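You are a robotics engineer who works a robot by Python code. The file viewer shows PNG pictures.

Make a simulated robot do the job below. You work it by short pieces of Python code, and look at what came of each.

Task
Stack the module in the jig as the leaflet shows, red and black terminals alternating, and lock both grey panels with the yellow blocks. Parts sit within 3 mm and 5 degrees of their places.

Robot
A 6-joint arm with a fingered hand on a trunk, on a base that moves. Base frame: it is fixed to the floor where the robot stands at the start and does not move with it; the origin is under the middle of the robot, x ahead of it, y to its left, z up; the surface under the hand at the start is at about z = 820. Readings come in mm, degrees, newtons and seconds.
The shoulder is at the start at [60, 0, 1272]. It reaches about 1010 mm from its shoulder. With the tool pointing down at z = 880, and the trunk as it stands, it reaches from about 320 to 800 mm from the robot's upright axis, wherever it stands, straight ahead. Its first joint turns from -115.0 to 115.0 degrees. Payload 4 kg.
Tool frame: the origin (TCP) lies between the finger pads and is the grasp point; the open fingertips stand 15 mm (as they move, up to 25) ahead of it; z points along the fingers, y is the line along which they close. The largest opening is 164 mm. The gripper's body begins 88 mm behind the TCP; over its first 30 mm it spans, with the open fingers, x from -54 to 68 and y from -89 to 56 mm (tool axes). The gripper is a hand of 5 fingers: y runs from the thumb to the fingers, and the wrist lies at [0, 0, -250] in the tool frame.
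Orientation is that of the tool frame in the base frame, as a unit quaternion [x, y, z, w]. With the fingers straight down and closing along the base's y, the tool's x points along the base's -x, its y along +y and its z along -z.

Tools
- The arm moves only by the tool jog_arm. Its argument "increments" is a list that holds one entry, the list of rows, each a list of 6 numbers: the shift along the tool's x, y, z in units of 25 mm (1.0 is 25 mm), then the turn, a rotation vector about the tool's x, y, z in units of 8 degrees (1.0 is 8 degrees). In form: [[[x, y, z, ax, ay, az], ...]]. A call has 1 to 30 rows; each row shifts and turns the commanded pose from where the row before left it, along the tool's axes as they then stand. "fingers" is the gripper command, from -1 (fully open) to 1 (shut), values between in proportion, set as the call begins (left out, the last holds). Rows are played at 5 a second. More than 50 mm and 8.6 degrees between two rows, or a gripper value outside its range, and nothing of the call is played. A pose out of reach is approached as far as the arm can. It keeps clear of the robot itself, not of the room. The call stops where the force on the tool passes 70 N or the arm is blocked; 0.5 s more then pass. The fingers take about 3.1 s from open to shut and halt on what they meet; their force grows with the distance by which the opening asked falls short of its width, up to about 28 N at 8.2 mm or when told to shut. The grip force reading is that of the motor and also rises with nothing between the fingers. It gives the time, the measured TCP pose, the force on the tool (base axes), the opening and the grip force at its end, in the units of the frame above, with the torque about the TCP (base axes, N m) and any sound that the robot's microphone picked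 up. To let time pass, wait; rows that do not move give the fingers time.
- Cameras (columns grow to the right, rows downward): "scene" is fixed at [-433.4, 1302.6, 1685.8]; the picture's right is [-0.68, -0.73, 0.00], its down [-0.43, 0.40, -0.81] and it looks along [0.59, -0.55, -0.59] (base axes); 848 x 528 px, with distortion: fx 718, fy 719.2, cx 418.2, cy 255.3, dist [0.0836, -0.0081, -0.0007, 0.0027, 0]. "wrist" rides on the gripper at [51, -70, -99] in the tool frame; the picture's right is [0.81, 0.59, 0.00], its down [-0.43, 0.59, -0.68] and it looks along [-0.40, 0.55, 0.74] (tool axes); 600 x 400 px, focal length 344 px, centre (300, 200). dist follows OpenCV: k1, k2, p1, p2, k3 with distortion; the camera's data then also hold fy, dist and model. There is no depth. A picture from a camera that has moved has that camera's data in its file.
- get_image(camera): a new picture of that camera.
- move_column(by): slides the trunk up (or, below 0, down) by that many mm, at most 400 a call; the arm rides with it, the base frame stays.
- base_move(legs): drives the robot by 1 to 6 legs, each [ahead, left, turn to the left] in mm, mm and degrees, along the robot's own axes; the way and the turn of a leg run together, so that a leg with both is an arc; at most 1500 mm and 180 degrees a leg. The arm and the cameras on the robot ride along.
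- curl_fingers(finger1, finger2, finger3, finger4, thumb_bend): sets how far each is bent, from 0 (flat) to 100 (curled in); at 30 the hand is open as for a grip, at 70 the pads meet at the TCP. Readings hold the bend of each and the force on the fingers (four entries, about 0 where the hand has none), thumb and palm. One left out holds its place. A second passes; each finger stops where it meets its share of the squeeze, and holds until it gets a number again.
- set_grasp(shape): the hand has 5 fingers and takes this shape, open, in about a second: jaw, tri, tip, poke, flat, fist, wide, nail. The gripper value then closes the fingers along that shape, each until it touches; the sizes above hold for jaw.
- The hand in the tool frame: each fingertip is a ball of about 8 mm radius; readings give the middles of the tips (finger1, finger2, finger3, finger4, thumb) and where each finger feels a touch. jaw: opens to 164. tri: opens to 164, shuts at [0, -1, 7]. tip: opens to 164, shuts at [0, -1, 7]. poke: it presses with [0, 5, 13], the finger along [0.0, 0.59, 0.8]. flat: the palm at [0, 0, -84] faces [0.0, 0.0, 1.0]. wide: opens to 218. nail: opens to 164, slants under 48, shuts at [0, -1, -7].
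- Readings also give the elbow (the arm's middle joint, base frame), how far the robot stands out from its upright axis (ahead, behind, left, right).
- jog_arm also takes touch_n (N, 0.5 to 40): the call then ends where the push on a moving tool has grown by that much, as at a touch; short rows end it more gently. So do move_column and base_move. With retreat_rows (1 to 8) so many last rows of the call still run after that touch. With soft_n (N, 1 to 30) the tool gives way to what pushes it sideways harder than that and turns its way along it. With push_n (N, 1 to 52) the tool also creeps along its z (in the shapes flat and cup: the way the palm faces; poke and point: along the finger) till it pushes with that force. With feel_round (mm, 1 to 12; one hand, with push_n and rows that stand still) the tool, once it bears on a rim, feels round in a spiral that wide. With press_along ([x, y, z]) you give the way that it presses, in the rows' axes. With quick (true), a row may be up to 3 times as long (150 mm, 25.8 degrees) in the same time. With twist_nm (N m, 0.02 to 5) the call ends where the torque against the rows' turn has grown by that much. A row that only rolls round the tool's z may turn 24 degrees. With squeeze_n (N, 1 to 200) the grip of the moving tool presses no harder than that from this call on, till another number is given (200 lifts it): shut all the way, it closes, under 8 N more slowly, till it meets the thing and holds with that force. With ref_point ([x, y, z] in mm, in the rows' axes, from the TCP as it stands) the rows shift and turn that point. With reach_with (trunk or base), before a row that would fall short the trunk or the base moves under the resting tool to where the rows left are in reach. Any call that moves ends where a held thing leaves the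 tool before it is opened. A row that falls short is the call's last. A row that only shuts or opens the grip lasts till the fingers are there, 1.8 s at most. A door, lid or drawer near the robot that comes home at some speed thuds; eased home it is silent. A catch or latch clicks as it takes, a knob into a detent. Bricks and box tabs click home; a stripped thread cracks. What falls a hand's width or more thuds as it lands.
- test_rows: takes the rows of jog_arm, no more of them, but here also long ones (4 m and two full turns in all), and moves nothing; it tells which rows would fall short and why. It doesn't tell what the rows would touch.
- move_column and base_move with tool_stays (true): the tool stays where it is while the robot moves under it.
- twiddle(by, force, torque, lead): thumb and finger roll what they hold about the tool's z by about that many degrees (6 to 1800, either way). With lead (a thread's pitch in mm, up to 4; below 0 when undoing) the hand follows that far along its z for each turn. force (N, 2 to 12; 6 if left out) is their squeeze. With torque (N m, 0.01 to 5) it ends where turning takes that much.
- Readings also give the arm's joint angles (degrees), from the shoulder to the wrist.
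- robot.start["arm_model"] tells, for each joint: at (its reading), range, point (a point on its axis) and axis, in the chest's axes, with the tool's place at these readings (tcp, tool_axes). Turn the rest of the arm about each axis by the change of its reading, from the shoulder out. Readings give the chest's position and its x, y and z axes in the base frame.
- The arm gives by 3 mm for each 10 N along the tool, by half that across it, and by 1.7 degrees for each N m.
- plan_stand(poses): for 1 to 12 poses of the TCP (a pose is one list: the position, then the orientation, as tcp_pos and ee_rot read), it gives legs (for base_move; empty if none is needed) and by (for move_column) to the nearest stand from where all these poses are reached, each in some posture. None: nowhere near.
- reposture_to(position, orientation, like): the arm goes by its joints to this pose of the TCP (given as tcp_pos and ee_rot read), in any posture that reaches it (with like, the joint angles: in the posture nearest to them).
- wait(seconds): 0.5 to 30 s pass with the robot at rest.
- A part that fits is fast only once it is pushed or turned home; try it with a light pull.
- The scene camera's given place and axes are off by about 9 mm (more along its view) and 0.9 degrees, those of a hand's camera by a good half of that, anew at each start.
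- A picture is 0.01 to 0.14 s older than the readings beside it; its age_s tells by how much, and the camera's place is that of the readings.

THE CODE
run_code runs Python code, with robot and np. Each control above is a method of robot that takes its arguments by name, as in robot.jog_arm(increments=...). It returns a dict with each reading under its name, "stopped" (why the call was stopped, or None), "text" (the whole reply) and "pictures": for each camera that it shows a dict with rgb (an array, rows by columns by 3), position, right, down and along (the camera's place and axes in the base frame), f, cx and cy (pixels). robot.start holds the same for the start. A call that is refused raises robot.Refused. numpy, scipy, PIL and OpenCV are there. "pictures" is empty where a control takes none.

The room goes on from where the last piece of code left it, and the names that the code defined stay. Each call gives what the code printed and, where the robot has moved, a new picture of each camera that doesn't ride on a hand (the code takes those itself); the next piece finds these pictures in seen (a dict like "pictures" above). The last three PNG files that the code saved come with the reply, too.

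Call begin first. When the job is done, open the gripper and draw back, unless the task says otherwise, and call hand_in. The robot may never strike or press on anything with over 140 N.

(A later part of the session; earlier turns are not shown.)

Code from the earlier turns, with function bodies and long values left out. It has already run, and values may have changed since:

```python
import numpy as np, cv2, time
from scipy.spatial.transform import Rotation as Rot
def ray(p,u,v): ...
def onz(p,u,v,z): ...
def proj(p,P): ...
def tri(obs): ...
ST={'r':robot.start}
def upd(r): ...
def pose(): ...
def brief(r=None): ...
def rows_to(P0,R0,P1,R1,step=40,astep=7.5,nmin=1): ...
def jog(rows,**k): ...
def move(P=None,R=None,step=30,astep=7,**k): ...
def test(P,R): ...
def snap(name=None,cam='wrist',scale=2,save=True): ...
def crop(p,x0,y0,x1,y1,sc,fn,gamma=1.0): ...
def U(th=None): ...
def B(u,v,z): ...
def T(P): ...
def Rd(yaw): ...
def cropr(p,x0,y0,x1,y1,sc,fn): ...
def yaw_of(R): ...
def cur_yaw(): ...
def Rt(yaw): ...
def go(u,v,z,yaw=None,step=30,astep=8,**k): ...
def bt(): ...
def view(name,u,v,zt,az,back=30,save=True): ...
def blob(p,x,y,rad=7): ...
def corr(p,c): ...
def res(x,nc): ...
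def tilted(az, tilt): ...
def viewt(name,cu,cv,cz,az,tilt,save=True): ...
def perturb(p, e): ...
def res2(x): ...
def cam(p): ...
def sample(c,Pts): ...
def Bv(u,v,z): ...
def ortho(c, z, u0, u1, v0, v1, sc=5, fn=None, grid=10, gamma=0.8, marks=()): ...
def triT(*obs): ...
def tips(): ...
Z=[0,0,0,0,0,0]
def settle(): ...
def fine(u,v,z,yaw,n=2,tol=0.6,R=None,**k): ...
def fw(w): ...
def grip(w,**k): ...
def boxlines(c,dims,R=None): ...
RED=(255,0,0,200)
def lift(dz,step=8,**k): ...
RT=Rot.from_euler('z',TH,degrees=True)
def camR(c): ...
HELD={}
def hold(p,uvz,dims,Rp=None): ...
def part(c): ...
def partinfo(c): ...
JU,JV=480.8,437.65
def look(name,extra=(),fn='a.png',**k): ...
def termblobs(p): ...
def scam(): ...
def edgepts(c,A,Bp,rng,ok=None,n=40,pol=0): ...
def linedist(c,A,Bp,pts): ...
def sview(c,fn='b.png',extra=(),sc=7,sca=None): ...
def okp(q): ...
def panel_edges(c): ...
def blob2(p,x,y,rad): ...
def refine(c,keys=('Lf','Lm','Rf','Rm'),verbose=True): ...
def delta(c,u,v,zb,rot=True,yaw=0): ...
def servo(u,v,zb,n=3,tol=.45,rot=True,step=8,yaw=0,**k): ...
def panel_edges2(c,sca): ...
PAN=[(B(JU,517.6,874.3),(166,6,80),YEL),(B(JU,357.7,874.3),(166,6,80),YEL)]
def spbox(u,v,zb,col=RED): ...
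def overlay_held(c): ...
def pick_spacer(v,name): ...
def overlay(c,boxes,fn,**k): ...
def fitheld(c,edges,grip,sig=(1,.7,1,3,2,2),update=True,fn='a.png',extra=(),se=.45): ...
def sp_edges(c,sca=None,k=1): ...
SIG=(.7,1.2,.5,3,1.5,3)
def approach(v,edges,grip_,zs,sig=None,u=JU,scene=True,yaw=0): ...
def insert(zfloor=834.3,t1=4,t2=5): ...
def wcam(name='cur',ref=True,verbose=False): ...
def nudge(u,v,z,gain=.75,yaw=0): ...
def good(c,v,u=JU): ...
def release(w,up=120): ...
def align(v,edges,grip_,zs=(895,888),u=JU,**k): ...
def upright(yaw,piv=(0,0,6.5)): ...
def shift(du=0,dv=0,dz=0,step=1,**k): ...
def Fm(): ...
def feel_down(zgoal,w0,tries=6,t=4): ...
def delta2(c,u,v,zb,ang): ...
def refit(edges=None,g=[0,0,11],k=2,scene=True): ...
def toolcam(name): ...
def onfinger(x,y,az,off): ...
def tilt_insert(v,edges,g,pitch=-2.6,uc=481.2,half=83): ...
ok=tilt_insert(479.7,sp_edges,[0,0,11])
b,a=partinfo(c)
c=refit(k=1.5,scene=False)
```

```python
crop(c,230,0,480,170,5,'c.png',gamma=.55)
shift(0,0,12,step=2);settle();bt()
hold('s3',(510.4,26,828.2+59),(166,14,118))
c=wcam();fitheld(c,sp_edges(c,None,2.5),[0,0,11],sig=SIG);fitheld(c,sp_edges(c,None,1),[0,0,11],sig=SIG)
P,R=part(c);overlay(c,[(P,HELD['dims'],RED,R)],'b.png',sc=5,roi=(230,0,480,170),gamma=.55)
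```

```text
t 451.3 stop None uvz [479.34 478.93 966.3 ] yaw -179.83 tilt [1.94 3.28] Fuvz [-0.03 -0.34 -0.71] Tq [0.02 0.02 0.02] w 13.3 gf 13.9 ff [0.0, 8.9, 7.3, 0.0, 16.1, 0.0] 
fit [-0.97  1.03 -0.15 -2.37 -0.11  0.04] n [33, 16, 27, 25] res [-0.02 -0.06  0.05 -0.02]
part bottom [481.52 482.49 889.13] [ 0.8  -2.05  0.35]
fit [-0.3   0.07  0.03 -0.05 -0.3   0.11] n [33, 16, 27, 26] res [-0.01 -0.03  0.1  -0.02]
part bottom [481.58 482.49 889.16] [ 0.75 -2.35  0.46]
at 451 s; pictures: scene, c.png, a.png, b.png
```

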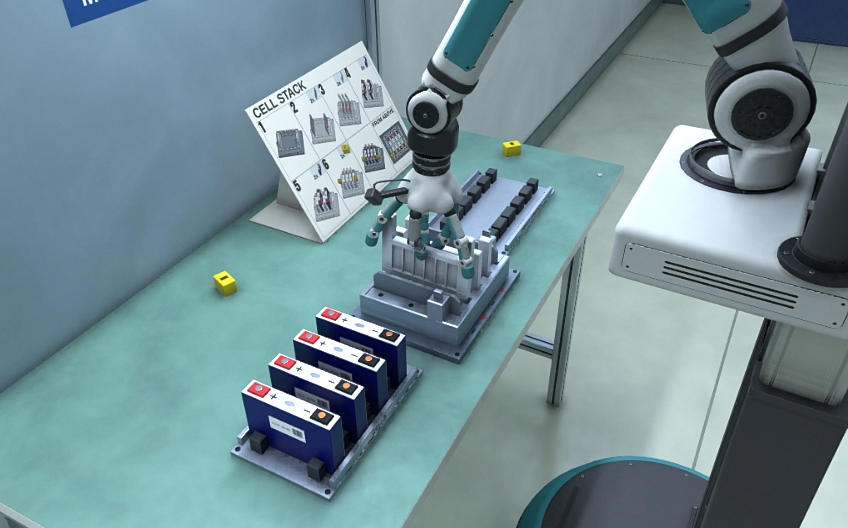

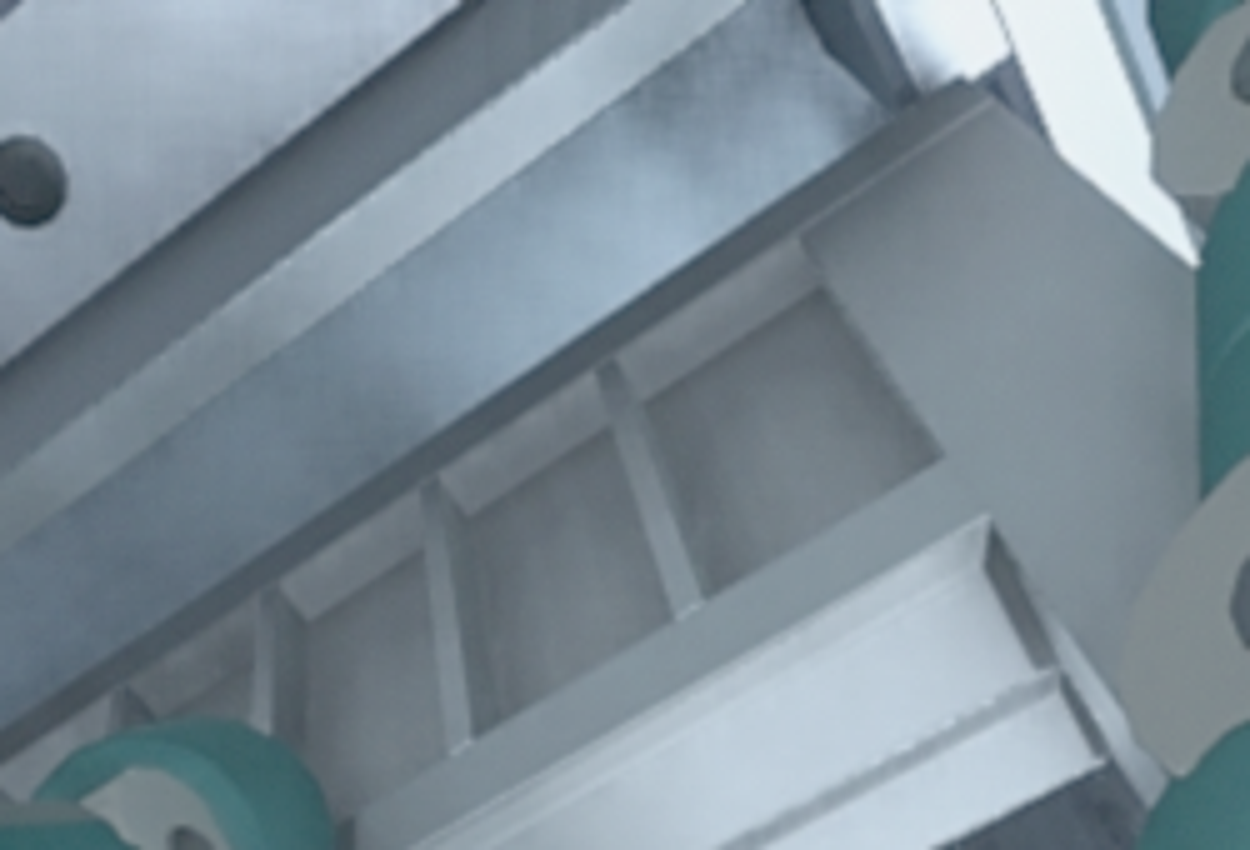

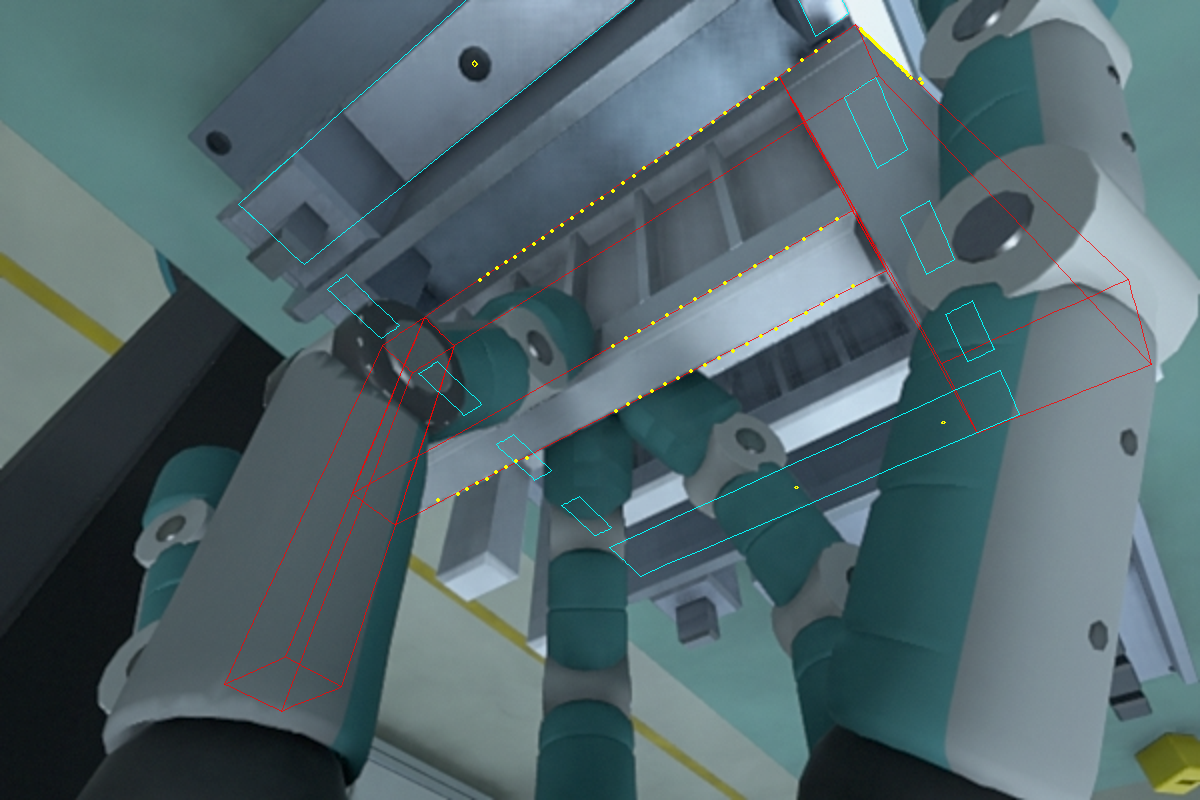

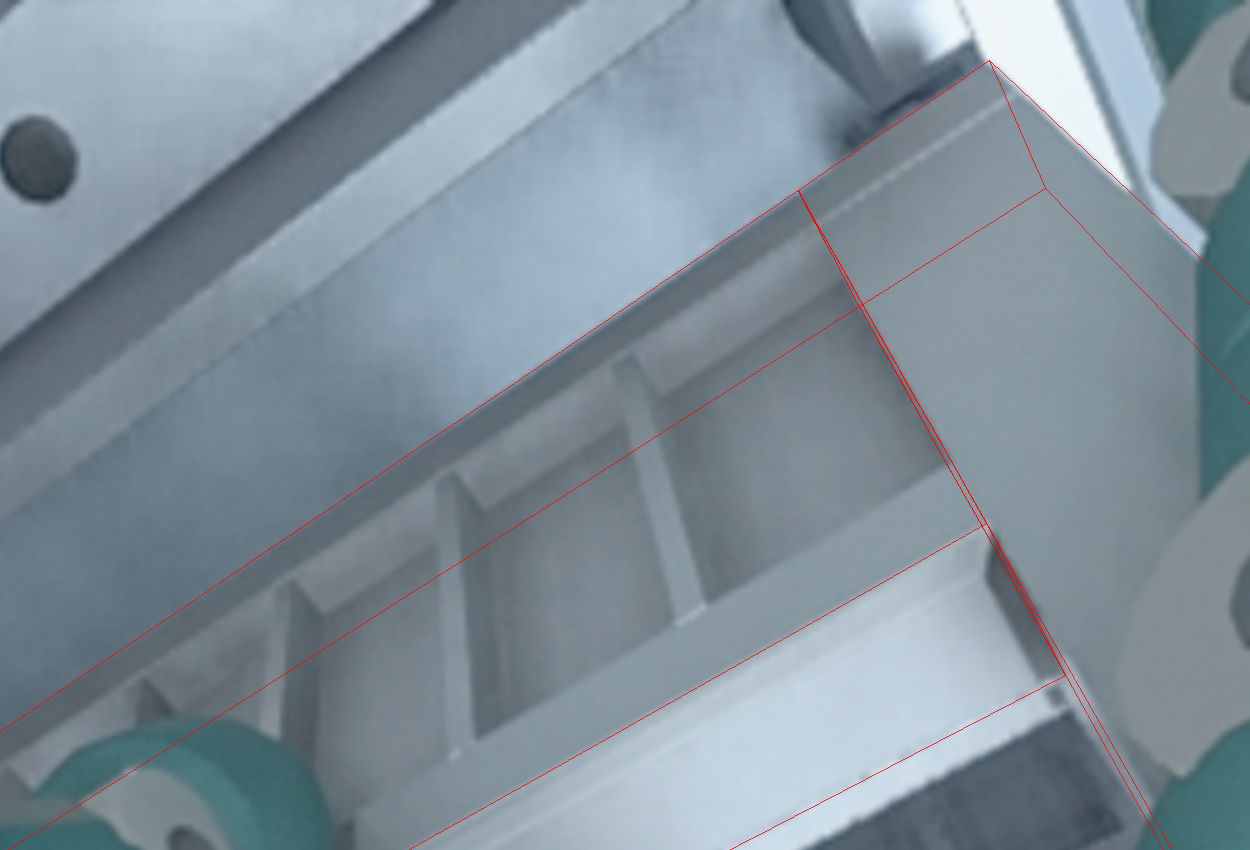

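```python
FREE=dict(HELD)
def refit(edges=None,g=[0,0,11],k=1.5,scene=False):
    edges=edges or sp_edges
    HELD.update(FREE);c=wcam();fitheld(c,edges(c,None,k),g,sig=SIG);return c
def stepto(u,v,z,gain=.7,edges=None,g=[0,0,11],t=3):
    b,a=partinfo(wcam())
    r=shift((u-b[0])*gain,(v-b[1])*gain,z-b[2],touch_n=t);F=Fm();print('F',F,r['stopped']);return refit(edges,g)
r=jog(rows_to(*delta2(c,482.6,479.7,888,[0,-3.5,0]),step=1,astep=.4)+[Z]);settle();c=refit()
c=stepto(482.6,479.7,885.5);c=stepto(482.6,479.7,883);c=stepto(482.6,479.7,880);c=stepto(482.6,479.7,877);c=stepto(482.6,479.7,874.8)
```

```text
fit [ 0.03  0.08  0.12  0.5  -0.93  0.21] n [31, 16, 28, 24] res [-0.01 -0.13  0.18  0.02]
part bottom [483.58 480.02 889.06] [ 0.2  -4.11  0.03]
F [ 0.06 -0.35 -1.09] None
fit [-0.01  0.05  0.07 -0.06 -1.93  0.18] n [33, 16, 22, 22] res [ 0.   -0.08  0.13 -0.01]
part bottom [483.89 478.92 885.19] [-0.47 -5.18  0.05]
F [ 0.04  0.35 -0.7 ] None
fit [-0.    0.06  0.11 -0.04 -1.79 -0.1 ] n [32, 16, 26, 23] res [-0.01 -0.1   0.13  0.  ]
part bottom [482.73 479.36 882.08] [-0.39 -5.   -0.16]
F [-0.24  0.02 -0.47] None
fit [ 0.04 -0.05  0.06 -0.37 -0.88  0.33] n [33, 16, 28, 25] res [-0.   -0.04  0.1  -0.  ]
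part bottom [482.4  479.48 880.54] [-0.77 -4.08  0.3 ]
F [ 0.04 -0.2  -0.37] None
fit [ 0.07 -0.08 -0.   -0.79 -1.21  0.65] n [34, 16, 28, 25] res [ 0.01  0.01  0.01 -0.  ]
part bottom [482.92 479.48 876.89] [-0.86 -4.4   0.57]
F [ 0.08  0.04 -0.83] None
fit [ 0.03 -0.12 -0.03 -1.01 -1.05  0.22] n [34, 16, 27, 25] res [ 0.05 -0.01 -0.17  0.02]
part bottom [482.98 479.13 874.65] [-1.06 -4.34  0.16]
at 461 s; pictures: scene, a.png
```

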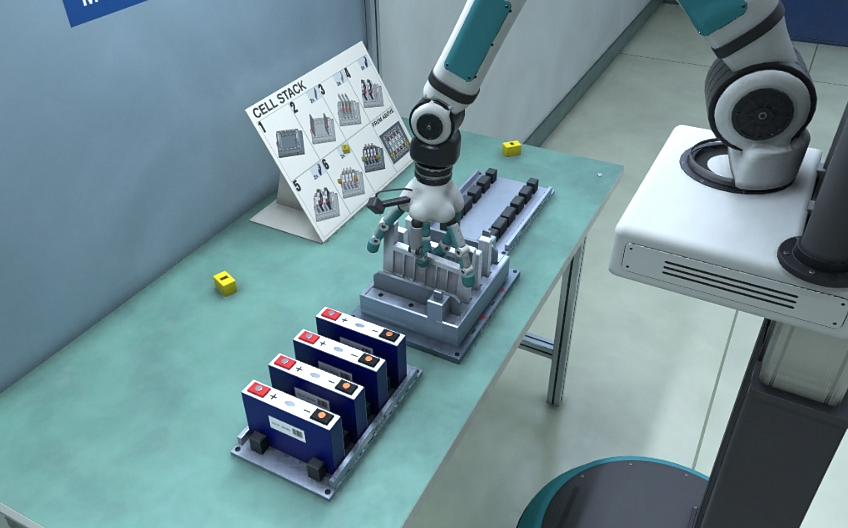

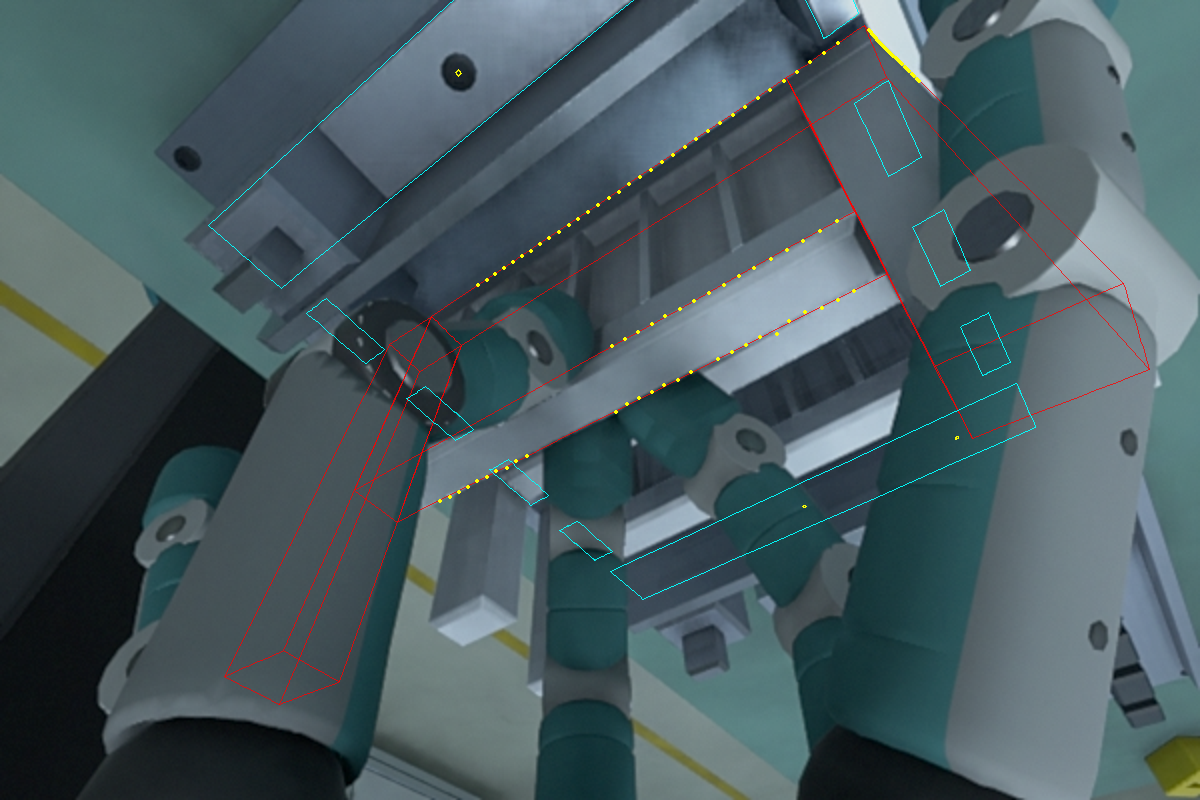

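```python
for i in range(5):
    shift(-0.9,0,0);F=Fm();print(F)
    if F[0]>.5: break
c=refit()
def swing(c,deg,corner,dz=0,du=0,t=4):
    P,R=part(c)
    s_=1 if (RT.inv()*R).apply([1,0,0])[0]>0 else -1
    pv=P+R.apply([s_*corner*HELD['dims'][0]/2,0,-HELD['dims'][2]/2])
    D=Rot.from_rotvec(U()[1]*np.radians(deg));Pt,Rt_=pose()
    r=jog(rows_to(Pt,Rt_,pv+D.apply(Pt-pv)+B(du,0,dz),D*Rt_,step=1,astep=.4)+[Z],touch_n=t);settle();bt();return r
b,a=partinfo(c)
r=swing(c,-2-a[1],-1,dz=-3,du=-.3);c=refit()
if not r['stopped']:
    r=shift(0,0,-4,touch_n=4);settle();bt();c=refit()
```

```text
[ 0.07 -0.41 -0.56]
[ 0.39 -0.07 -0.76]
[ 0.64 -0.43 -0.55]
fit [ 0.11 -0.21 -0.07 -1.05 -1.99  0.53] n [33, 16, 27, 18] res [ 0.04  0.02 -0.2   0.03]
part bottom [480.92 479.47 875.  ] [-1.07 -5.3   0.47]
t 466.7 stop None uvz [478.66 480.02 943.9 ] yaw -180.12 tilt [-0.5   2.53] Fuvz [ 0.62 -0.7  -0.71] Tq [-0.06 -0.04  0.02] w 13.2 gf 13.8 ff [0.0, 8.1, 7.7, 0.0, 15.0, 0.1] 
fit [ 0.05 -0.06  0.11 -2.36 -2.02 -0.12] n [33, 16, 28, 17] res [ 0.01 -0.08  0.22  0.06]
part bottom [481.15 478.83 867.08] [-2.35 -2.25  0.08]
t 468.3 stop None uvz [478.71 478.94 941.  ] yaw -180.12 tilt [-0.5   2.53] Fuvz [ 0.99 -1.39 -0.08] Tq [-0.04 -0.04 -0.01] w 13.1 gf 13.7 ff [0.0, 8.1, 7.8, 0.0, 14.9, 0.1] 
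fit [ 0.26  0.2   0.21 -0.11 -0.72 -0.41] n [13, 16, 28, 20] res [-0.11 -0.21  0.44 -0.04]
part bottom [479.82 482.3  864.22] [-0.08 -0.86 -0.23]
at 468 s; pictures: scene, a.png
```

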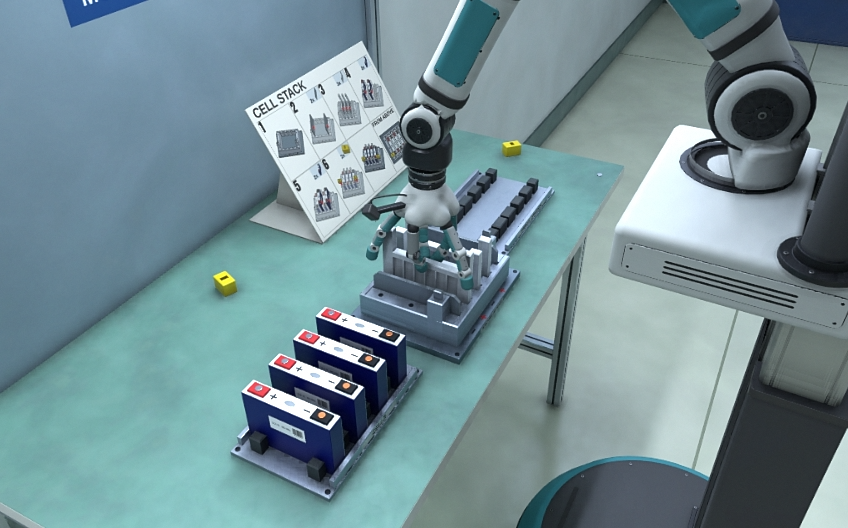

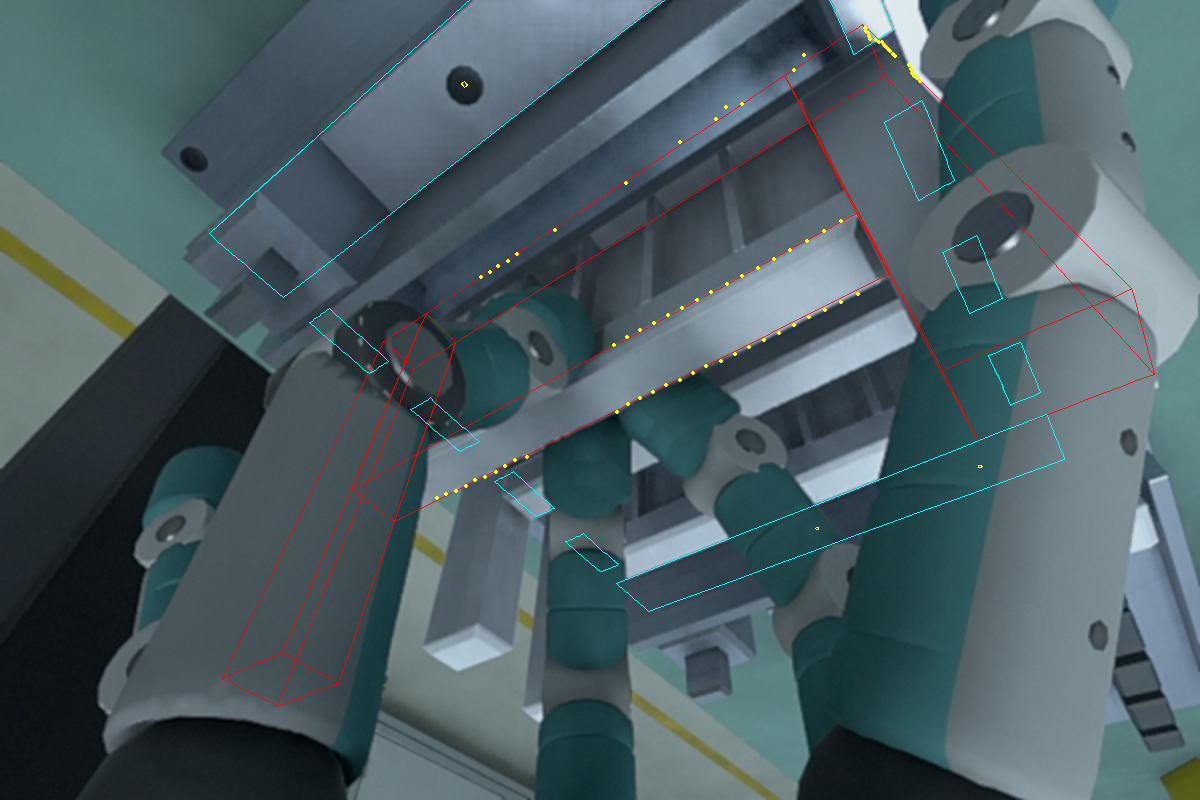

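```python
Pn=T(pose()[0]);shift(481.2-Pn[0],477.3-Pn[1],-2,touch_n=4);settle();bt()
r=shift(0,0,-12,step=2,touch_n=4);settle();bt()
if not r['stopped']:
    Pn=T(pose()[0]);r=shift((481-Pn[0])*.6,(477.2-Pn[1])*.6,917-Pn[2],step=2,touch_n=4);settle();bt()
    if not r['stopped']: r=shift(0,0,-10,step=1.2,touch_n=3.5);print(r['stopped']);settle();bt()
print(ST['r']['text'].split('touch')[-1][:120])
sca=scam();overlay(sca,PAN+spbox(JU,479.7,834.3),'b.png',sc=7,roi=(350,170,520,330))
```

```text
t 470.1 stop None uvz [481.96 477.93 938.8 ] yaw -180.12 tilt [-0.5   2.53] Fuvz [-0.45 -0.45 -0.27] Tq [ 0.01 -0.    0.02] w 13.1 gf 14.5 ff [0.0, 7.7, 8.0, 0.0, 15.3, 0.0] 
t 472.1 stop None uvz [481.07 477.49 927.6 ] yaw -180.12 tilt [-0.39  2.51] Fuvz [ 0.15 -0.31 -0.7 ] Tq [-0.    0.02  0.01] w 12.9 gf 13.8 ff [0.1, 7.8, 7.7, 0.0, 15.4, 0.0] 
t 474.3 stop None uvz [481.13 477.37 914.  ] yaw -180.12 tilt [-0.39  2.51] Fuvz [ 0.9   0.35 -0.39] Tq [ 0.02  0.02 -0.03] w 12.9 gf 13.9 ff [0.1, 7.9, 7.9, 0.0, 15.7, 0.0] 
stopped in row 8: the force on the tool changed by as much as was asked; the commanded pose now lies on the row's line, as far along as the tool got
t 476.9 stop None uvz [480.83 478.95 910.7 ] yaw -180.23 tilt [-0.37  2.62] Fuvz [ 0.11  0.59 -0.06] Tq [-0.03  0.02 -0.03] w 12.9 gf 13.8 ff [0.0, 7.8, 7.9, 0.0, 16.1, 0.0] 
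: [-, [9.1, 6.2, 6.5], [-8.8, 5.6, 5.3], -, [-0.2, -7.7, 6.0]]
joint angles: [-13.5, 38.9, 0.0, 119.2, 7.1, 21.7, 96.5]
at 477 s; pictures: scene, b.png
```

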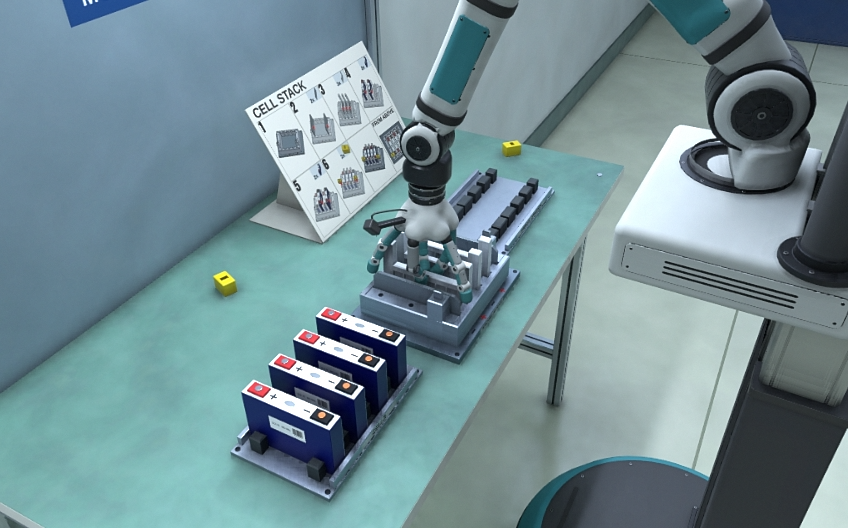

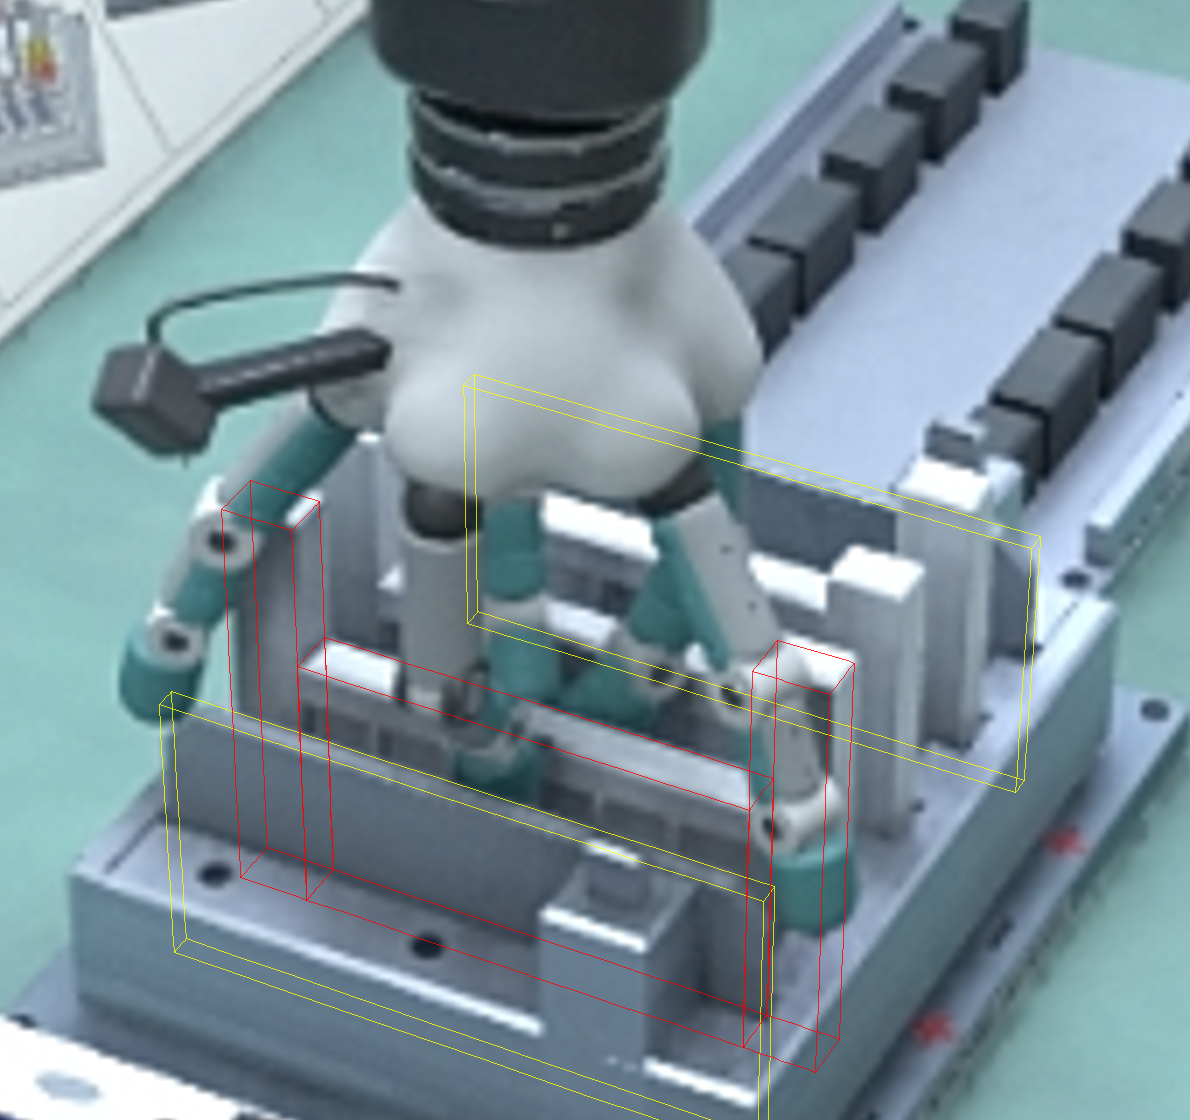

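```python
if release(19):
    go(520,470,1075,-180);settle()
    SPS=spbox(JU,395.6,834.3)+spbox(JU,437.65,834.3)+spbox(JU,479.7,834.3)
    c=wcam();overlay(c,PAN+SPS,'a.png')
    def curl(**k):
        r=upd(robot.curl_fingers(**k));return r
    def rad(): 
        t=np.array(ST['r']['fingertips']);print('bend',ST['r']['bend'],'r',np.hypot(t[:,0],t[:,1]),'z',t[:,2],'ff',ST['r']['finger forces'],'gf',ST['r']['gripper_force'])
    curl(finger1=0,finger2=60,finger3=54,finger4=54,thumb_bend=60);rad();settle();rad()
    curl(finger2=62.5,finger3=57.5,finger4=57.5,thumb_bend=62.5);rad();settle();rad()
    curl(finger2=65,finger3=60,finger4=60,thumb_bend=65);rad();settle();rad()
    curl(finger2=60,finger3=54,finger4=54,thumb_bend=60);rad();settle();rad()
    snap('cf',scale=1.5)
```

```text
t 478.9 stop None uvz [480.7  478.89 910.7 ] yaw -180.23 tilt [-0.37  2.62] Fuvz [-0.28 -0.3   0.24] Tq [ 0.03 -0.01  0.  ] w 20.0 gf 0.2 ff [0.0, 0.0, 0.0, 0.1, 0.0, 0.0] 
t 484.3 stop None uvz [ 480.77  479.08 1029.9 ] yaw -180.23 tilt [-0.37  2.62] Fuvz [ 0.15 -0.2  -0.18] Tq [ 0.04  0.04 -0.01] w 20.0 gf 0.1 ff [0.0, 0.0, 0.0, 0.0, 0.0, 0.1] 
bend [14.0, 60.0, 61.0, 26.0, 60.0] r [108.31  28.77  28.74  96.13  27.8 ] z [-1.9  5.7  5.1  3.6  6.2] ff [0.1, 0.1, 0.1, 0.0, 0.0, 0.1] gf 0.1
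bend [12.0, 60.0, 56.0, 34.0, 60.0] r [110.05  28.77  37.11  82.35  27.8 ] z [-4.4  5.7  6.1  8.   6.2] ff [0.0, 0.0, 0.0, 0.0, 0.0, 0.1] gf 0.0
bend [13.0, 62.0, 57.0, 48.0, 62.0] r [108.62  24.18  33.72  50.8   24.4 ] z [-3.5  6.1  7.3 11.9  6.1] ff [0.0, 0.0, 0.0, 0.0, 0.0, 0.1] gf 0.0
bend [12.0, 62.0, 57.0, 53.0, 62.0] r [110.43  24.18  33.72  40.55  24.4 ] z [-3.5  6.1  7.3  9.8  6.1] ff [0.1, 0.1, 0.1, 0.0, 0.1, 0.0] gf 0.1
bend [13.0, 65.0, 60.0, 60.0, 65.0] r [109.99  18.42  28.36  28.68  18.4 ] z [-2.7  5.4  6.7  7.2  6.8] ff [0.0, 0.1, 0.0, 0.0, 0.0, 0.1] gf 0.1
bend [13.0, 65.0, 60.0, 60.0, 65.0] r [108.63  18.42  28.36  28.68  18.4 ] z [-3.1  5.4  6.7  7.2  6.8] ff [0.0, 0.0, 0.0, 0.0, 0.0, 0.0] gf 0.0
bend [12.0, 60.0, 54.0, 54.0, 60.0] r [110.91  28.56  39.6   39.95  28.2 ] z [-4.3  6.9  7.2  6.5  5.9] ff [0.1, 0.0, 0.1, 0.1, 0.0, 0.1] gf 0.1
bend [13.0, 60.0, 54.0, 54.0, 60.0] r [108.37  28.56  39.6   40.76  28.2 ] z [-3.1  6.9  7.2  6.4  5.9] ff [0.0, 0.0, 0.0, 0.1, 0.0, 0.0] gf 0.0
at 493 s; pictures: scene, a.png, cf.png
```

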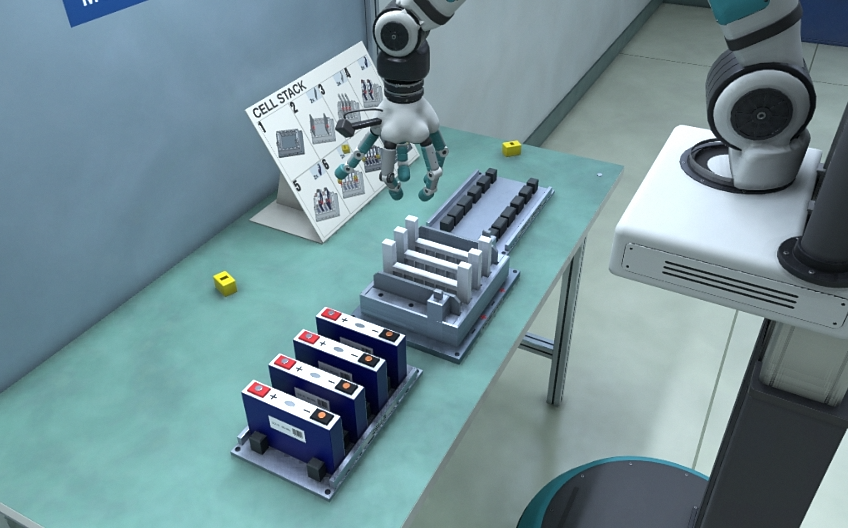

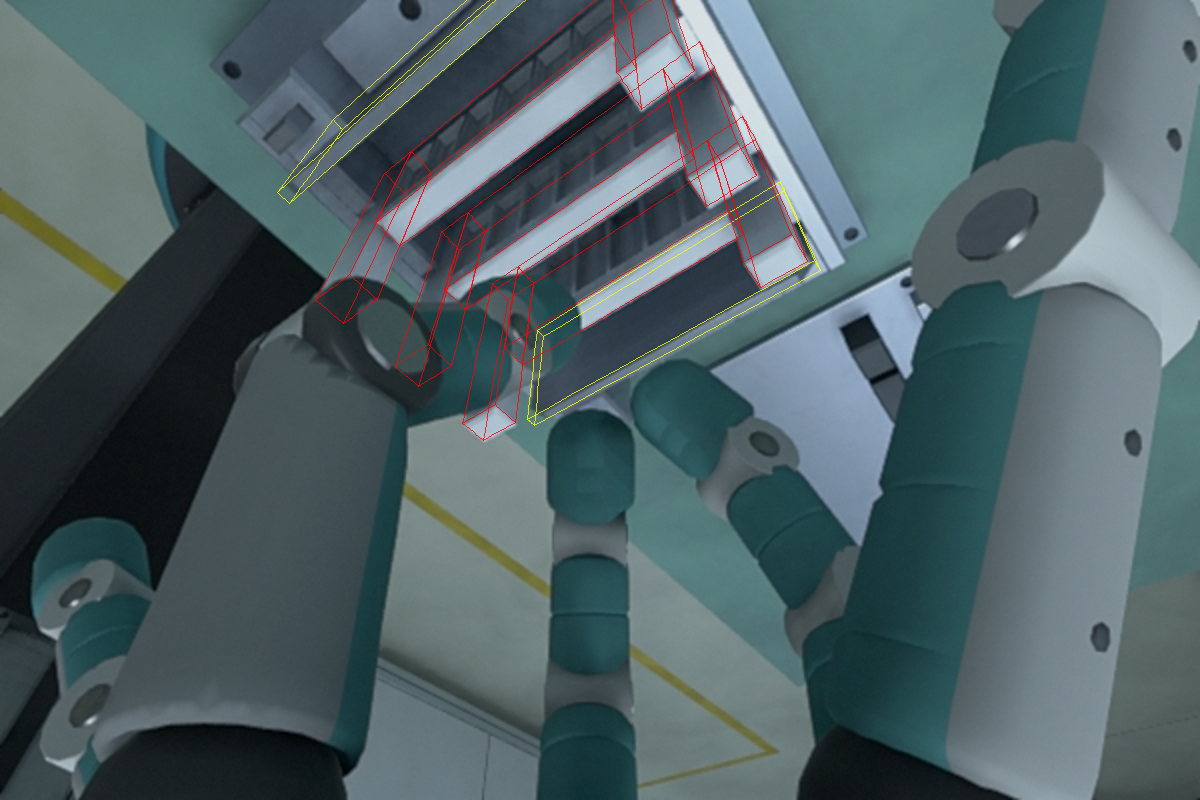

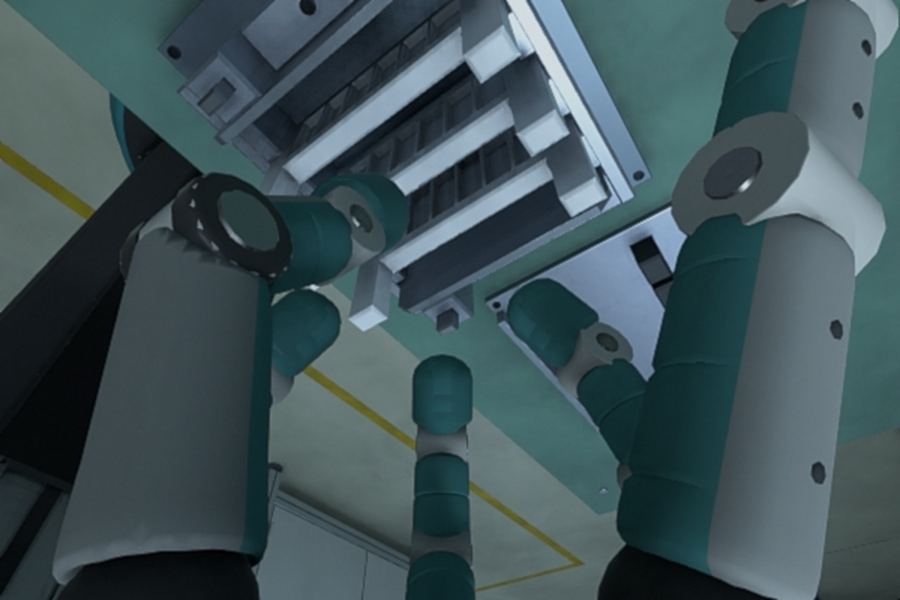

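```python
def cellopen(a=60.4,b=52): return curl(finger2=0,finger1=a,finger3=a,thumb_bend=b,finger4=b)
cellopen();cellopen();cellopen();cellopen();rad()
jog([Z],squeeze_n=200);rad()
PSI=-126
CV=[662.35,722.4,782.7,843.0];CU=[501.3,501.2,501.1,501.0];CD=(147.6,26.2,97.5)
go(512,CV[3],1060,PSI);settle();go(512,CV[3],975,PSI,step=15);settle();fine(512,CV[3],965,PSI);bt();rad()
c=wcam(ref=False);overlay(c,[(B(u,v,876.95),CD,RED) for u,v in zip(CU,CV)],'a.png')
```

```text
bend [60.0, 1.0, 60.0, 52.0, 52.0] r [ 28.5  116.7   28.78  44.87  44.9 ] z [  7.7 -11.    7.3   6.    7.2] ff [0.0, 0.0, 0.0, 0.0, 0.0, 0.0] gf 0.1
bend [60.0, 1.0, 60.0, 52.0, 52.0] r [ 28.5  116.7   28.78  44.87  44.9 ] z [  7.7 -11.    7.3   6.    7.2] ff [0.0, 0.0, 0.1, 0.0, 0.0, 0.0] gf 0.0
t 506.2 stop None uvz [513.25 841.87 966.3 ] yaw -125.99 tilt [ 0.18 -0.18] Fuvz [ 0.4  -0.06 -0.18] Tq [-0.03  0.02  0.02] w 30.1 gf 0.1 ff [0.0, 0.0, 0.0, 0.0, 0.0, 0.0] 
bend [60.0, 1.0, 60.0, 52.0, 52.0] r [ 28.5  116.7   28.78  44.87  44.9 ] z [  7.7 -11.    7.3   6.    7.2] ff [0.0, 0.0, 0.0, 0.0, 0.0, 0.0] gf 0.1
at 506 s; pictures: scene, a.png
```

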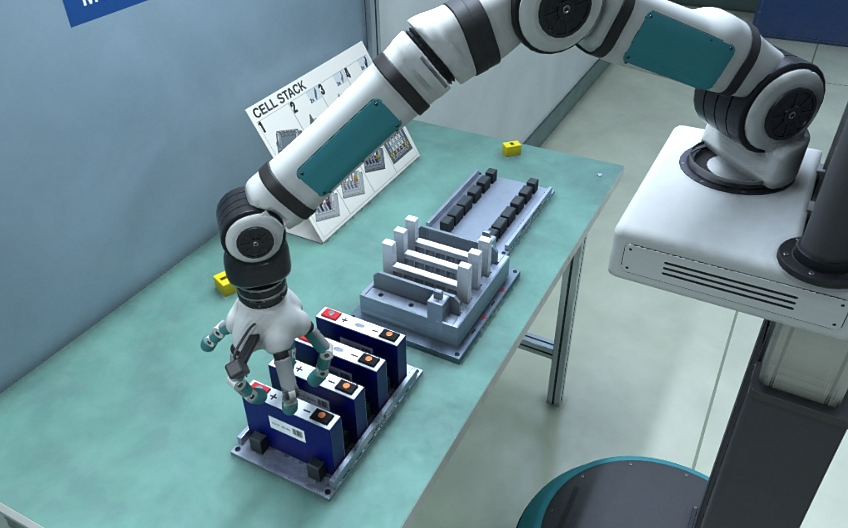

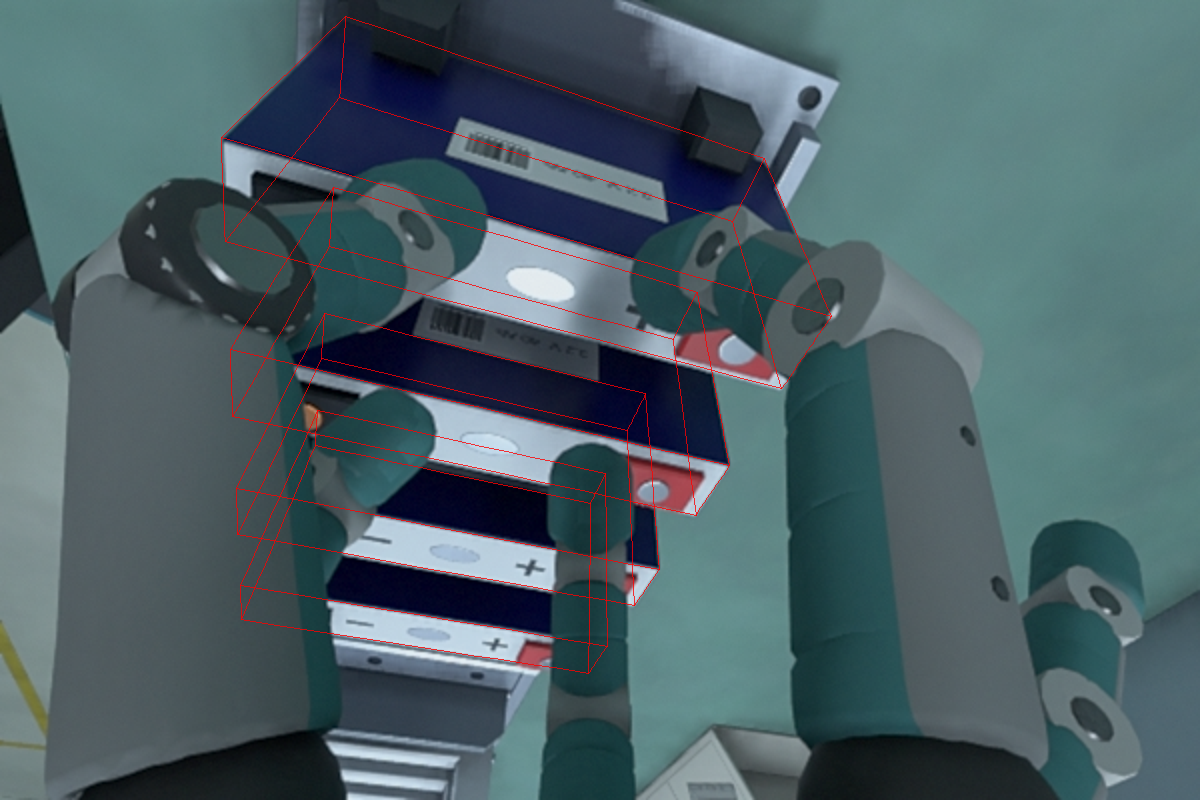

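```python
def down_to(u,v,z,yaw,t=4):
    Pn=T(pose()[0])
    r=go(u,v,z+12,yaw,step=6,touch_n=t);settle()
    if r['stopped']: return False
    for zz in (z+5,z):
        Pn=T(pose()[0]);r=shift((u-Pn[0])*.7,(v-Pn[1])*.7,zz-Pn[2],step=2.5,touch_n=t);settle()
        if r['stopped']: return False
    bt();return True
if down_to(512,CV[3],924.5,PSI):
    curl(finger1=63,finger3=63,thumb_bend=56,finger4=56);rad();bt()
    curl(finger1=68,finger3=68,thumb_bend=63,finger4=63);rad();settle();rad();bt();print(ST['r']['text'])
c=wcam(ref=False);overlay(c,[(B(u,v,876.95),CD,RED) for u,v in zip(CU,CV)][3:],'a.png')
```

```text
t 511.3 stop None uvz [512.62 842.51 924.6 ] yaw -125.99 tilt [0.07 0.14] Fuvz [-0.1   0.01  0.01] Tq [-0.01 -0.02  0.01] w 30.1 gf 0.2 ff [0.0, 0.0, 0.0, 0.1, 0.1, 0.0] 
bend [63.0, 1.0, 63.0, 56.0, 56.0] r [ 22.4  116.7   22.26  36.15  36.9 ] z [  7.3 -11.    7.2   6.    6.6] ff [0.0, 0.0, 0.9, 0.1, 0.0, 0.0] gf 0.7
t 512.4 stop None uvz [512.84 842.22 924.7 ] yaw -125.99 tilt [0.07 0.14] Fuvz [-0.18 -0.15 -0.2 ] Tq [ 0.01 -0.01  0.  ] w 22.0 gf 0.7 ff [0.0, 0.0, 0.9, 0.1, 0.0, 0.0] 
bend [66.0, 1.0, 60.0, 56.0, 64.0] r [ 14.55 116.7   25.75  33.56  20.8 ] z [  8.5 -11.   10.6  10.4   7. ] ff [2.5, 0.0, 8.1, 9.1, 15.0, 0.0] gf 17.2
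bend [66.0, 1.0, 60.0, 56.0, 64.0] r [ 13.91 116.7   25.75  33.56  20.8 ] z [  8.9 -11.   10.6  10.4   7. ] ff [2.5, 0.0, 8.0, 9.0, 15.3, 0.1] gf 17.2
t 514.2 stop None uvz [511.6  844.45 926.5 ] yaw -125.99 tilt [-0.07 -0.14] Fuvz [-3.92  0.44  5.11] Tq [-0.22  0.09  0.  ] w 6.1 gf 17.2 ff [2.5, 0.0, 8.0, 9.0, 15.3, 0.1] 
clock: 514.2
tcp_pos: [208.8, 965.0, 926.5]
ee_rot: [0.804, 0.595, -0.001, 0.001]
force: [-3.1, -2.2, 5.3]
mean force: [-3.85, -0.86, 5.11]
torque: [-0.24, 0.01, 0.0]
width: 6.1
gripper_force: 17.2
shape: fingers
bend: [66.0, 1.0, 60.0, 56.0, 64.0]
finger forces: [2.5, 0.0, 8.0, 9.0, 15.3, 0.1]
fingertips: [[12.9, -5.2, 8.9], [68.2, 94.7, -11.0], [-14.9, 21.0, 10.6], [-33.3, -4.2, 10.4], [0.0, -20.8, 7.0]]
touch: [[8.1, -0.9, 8.6], -, [-11.2, 17.8, 9.4], [-30.4, -8.1, 10.4], [-4.2, -18.1, 6.9]]
joint angles: [-46.7, 60.6, 0.0, 69.9, 0.0, 49.7, 82.1]
elbow: [69.0, 658.9, 1409.3]
trunk travel left (down, up): [-800.0, 190.0]
robot x, y, heading: [-125.7, 345.3, 18.5]
stands out: [641.0, 319.0, 594.0, 318.0]
chest position: [-125.8, 347.9, 1271.1]
chest axes: [[0.9487, 0.316, -0.0007], [-0.316, 0.9487, -0.0026], [-0.0001, 0.0027, 1.0]]
at 514 s; pictures: scene, a.png
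```

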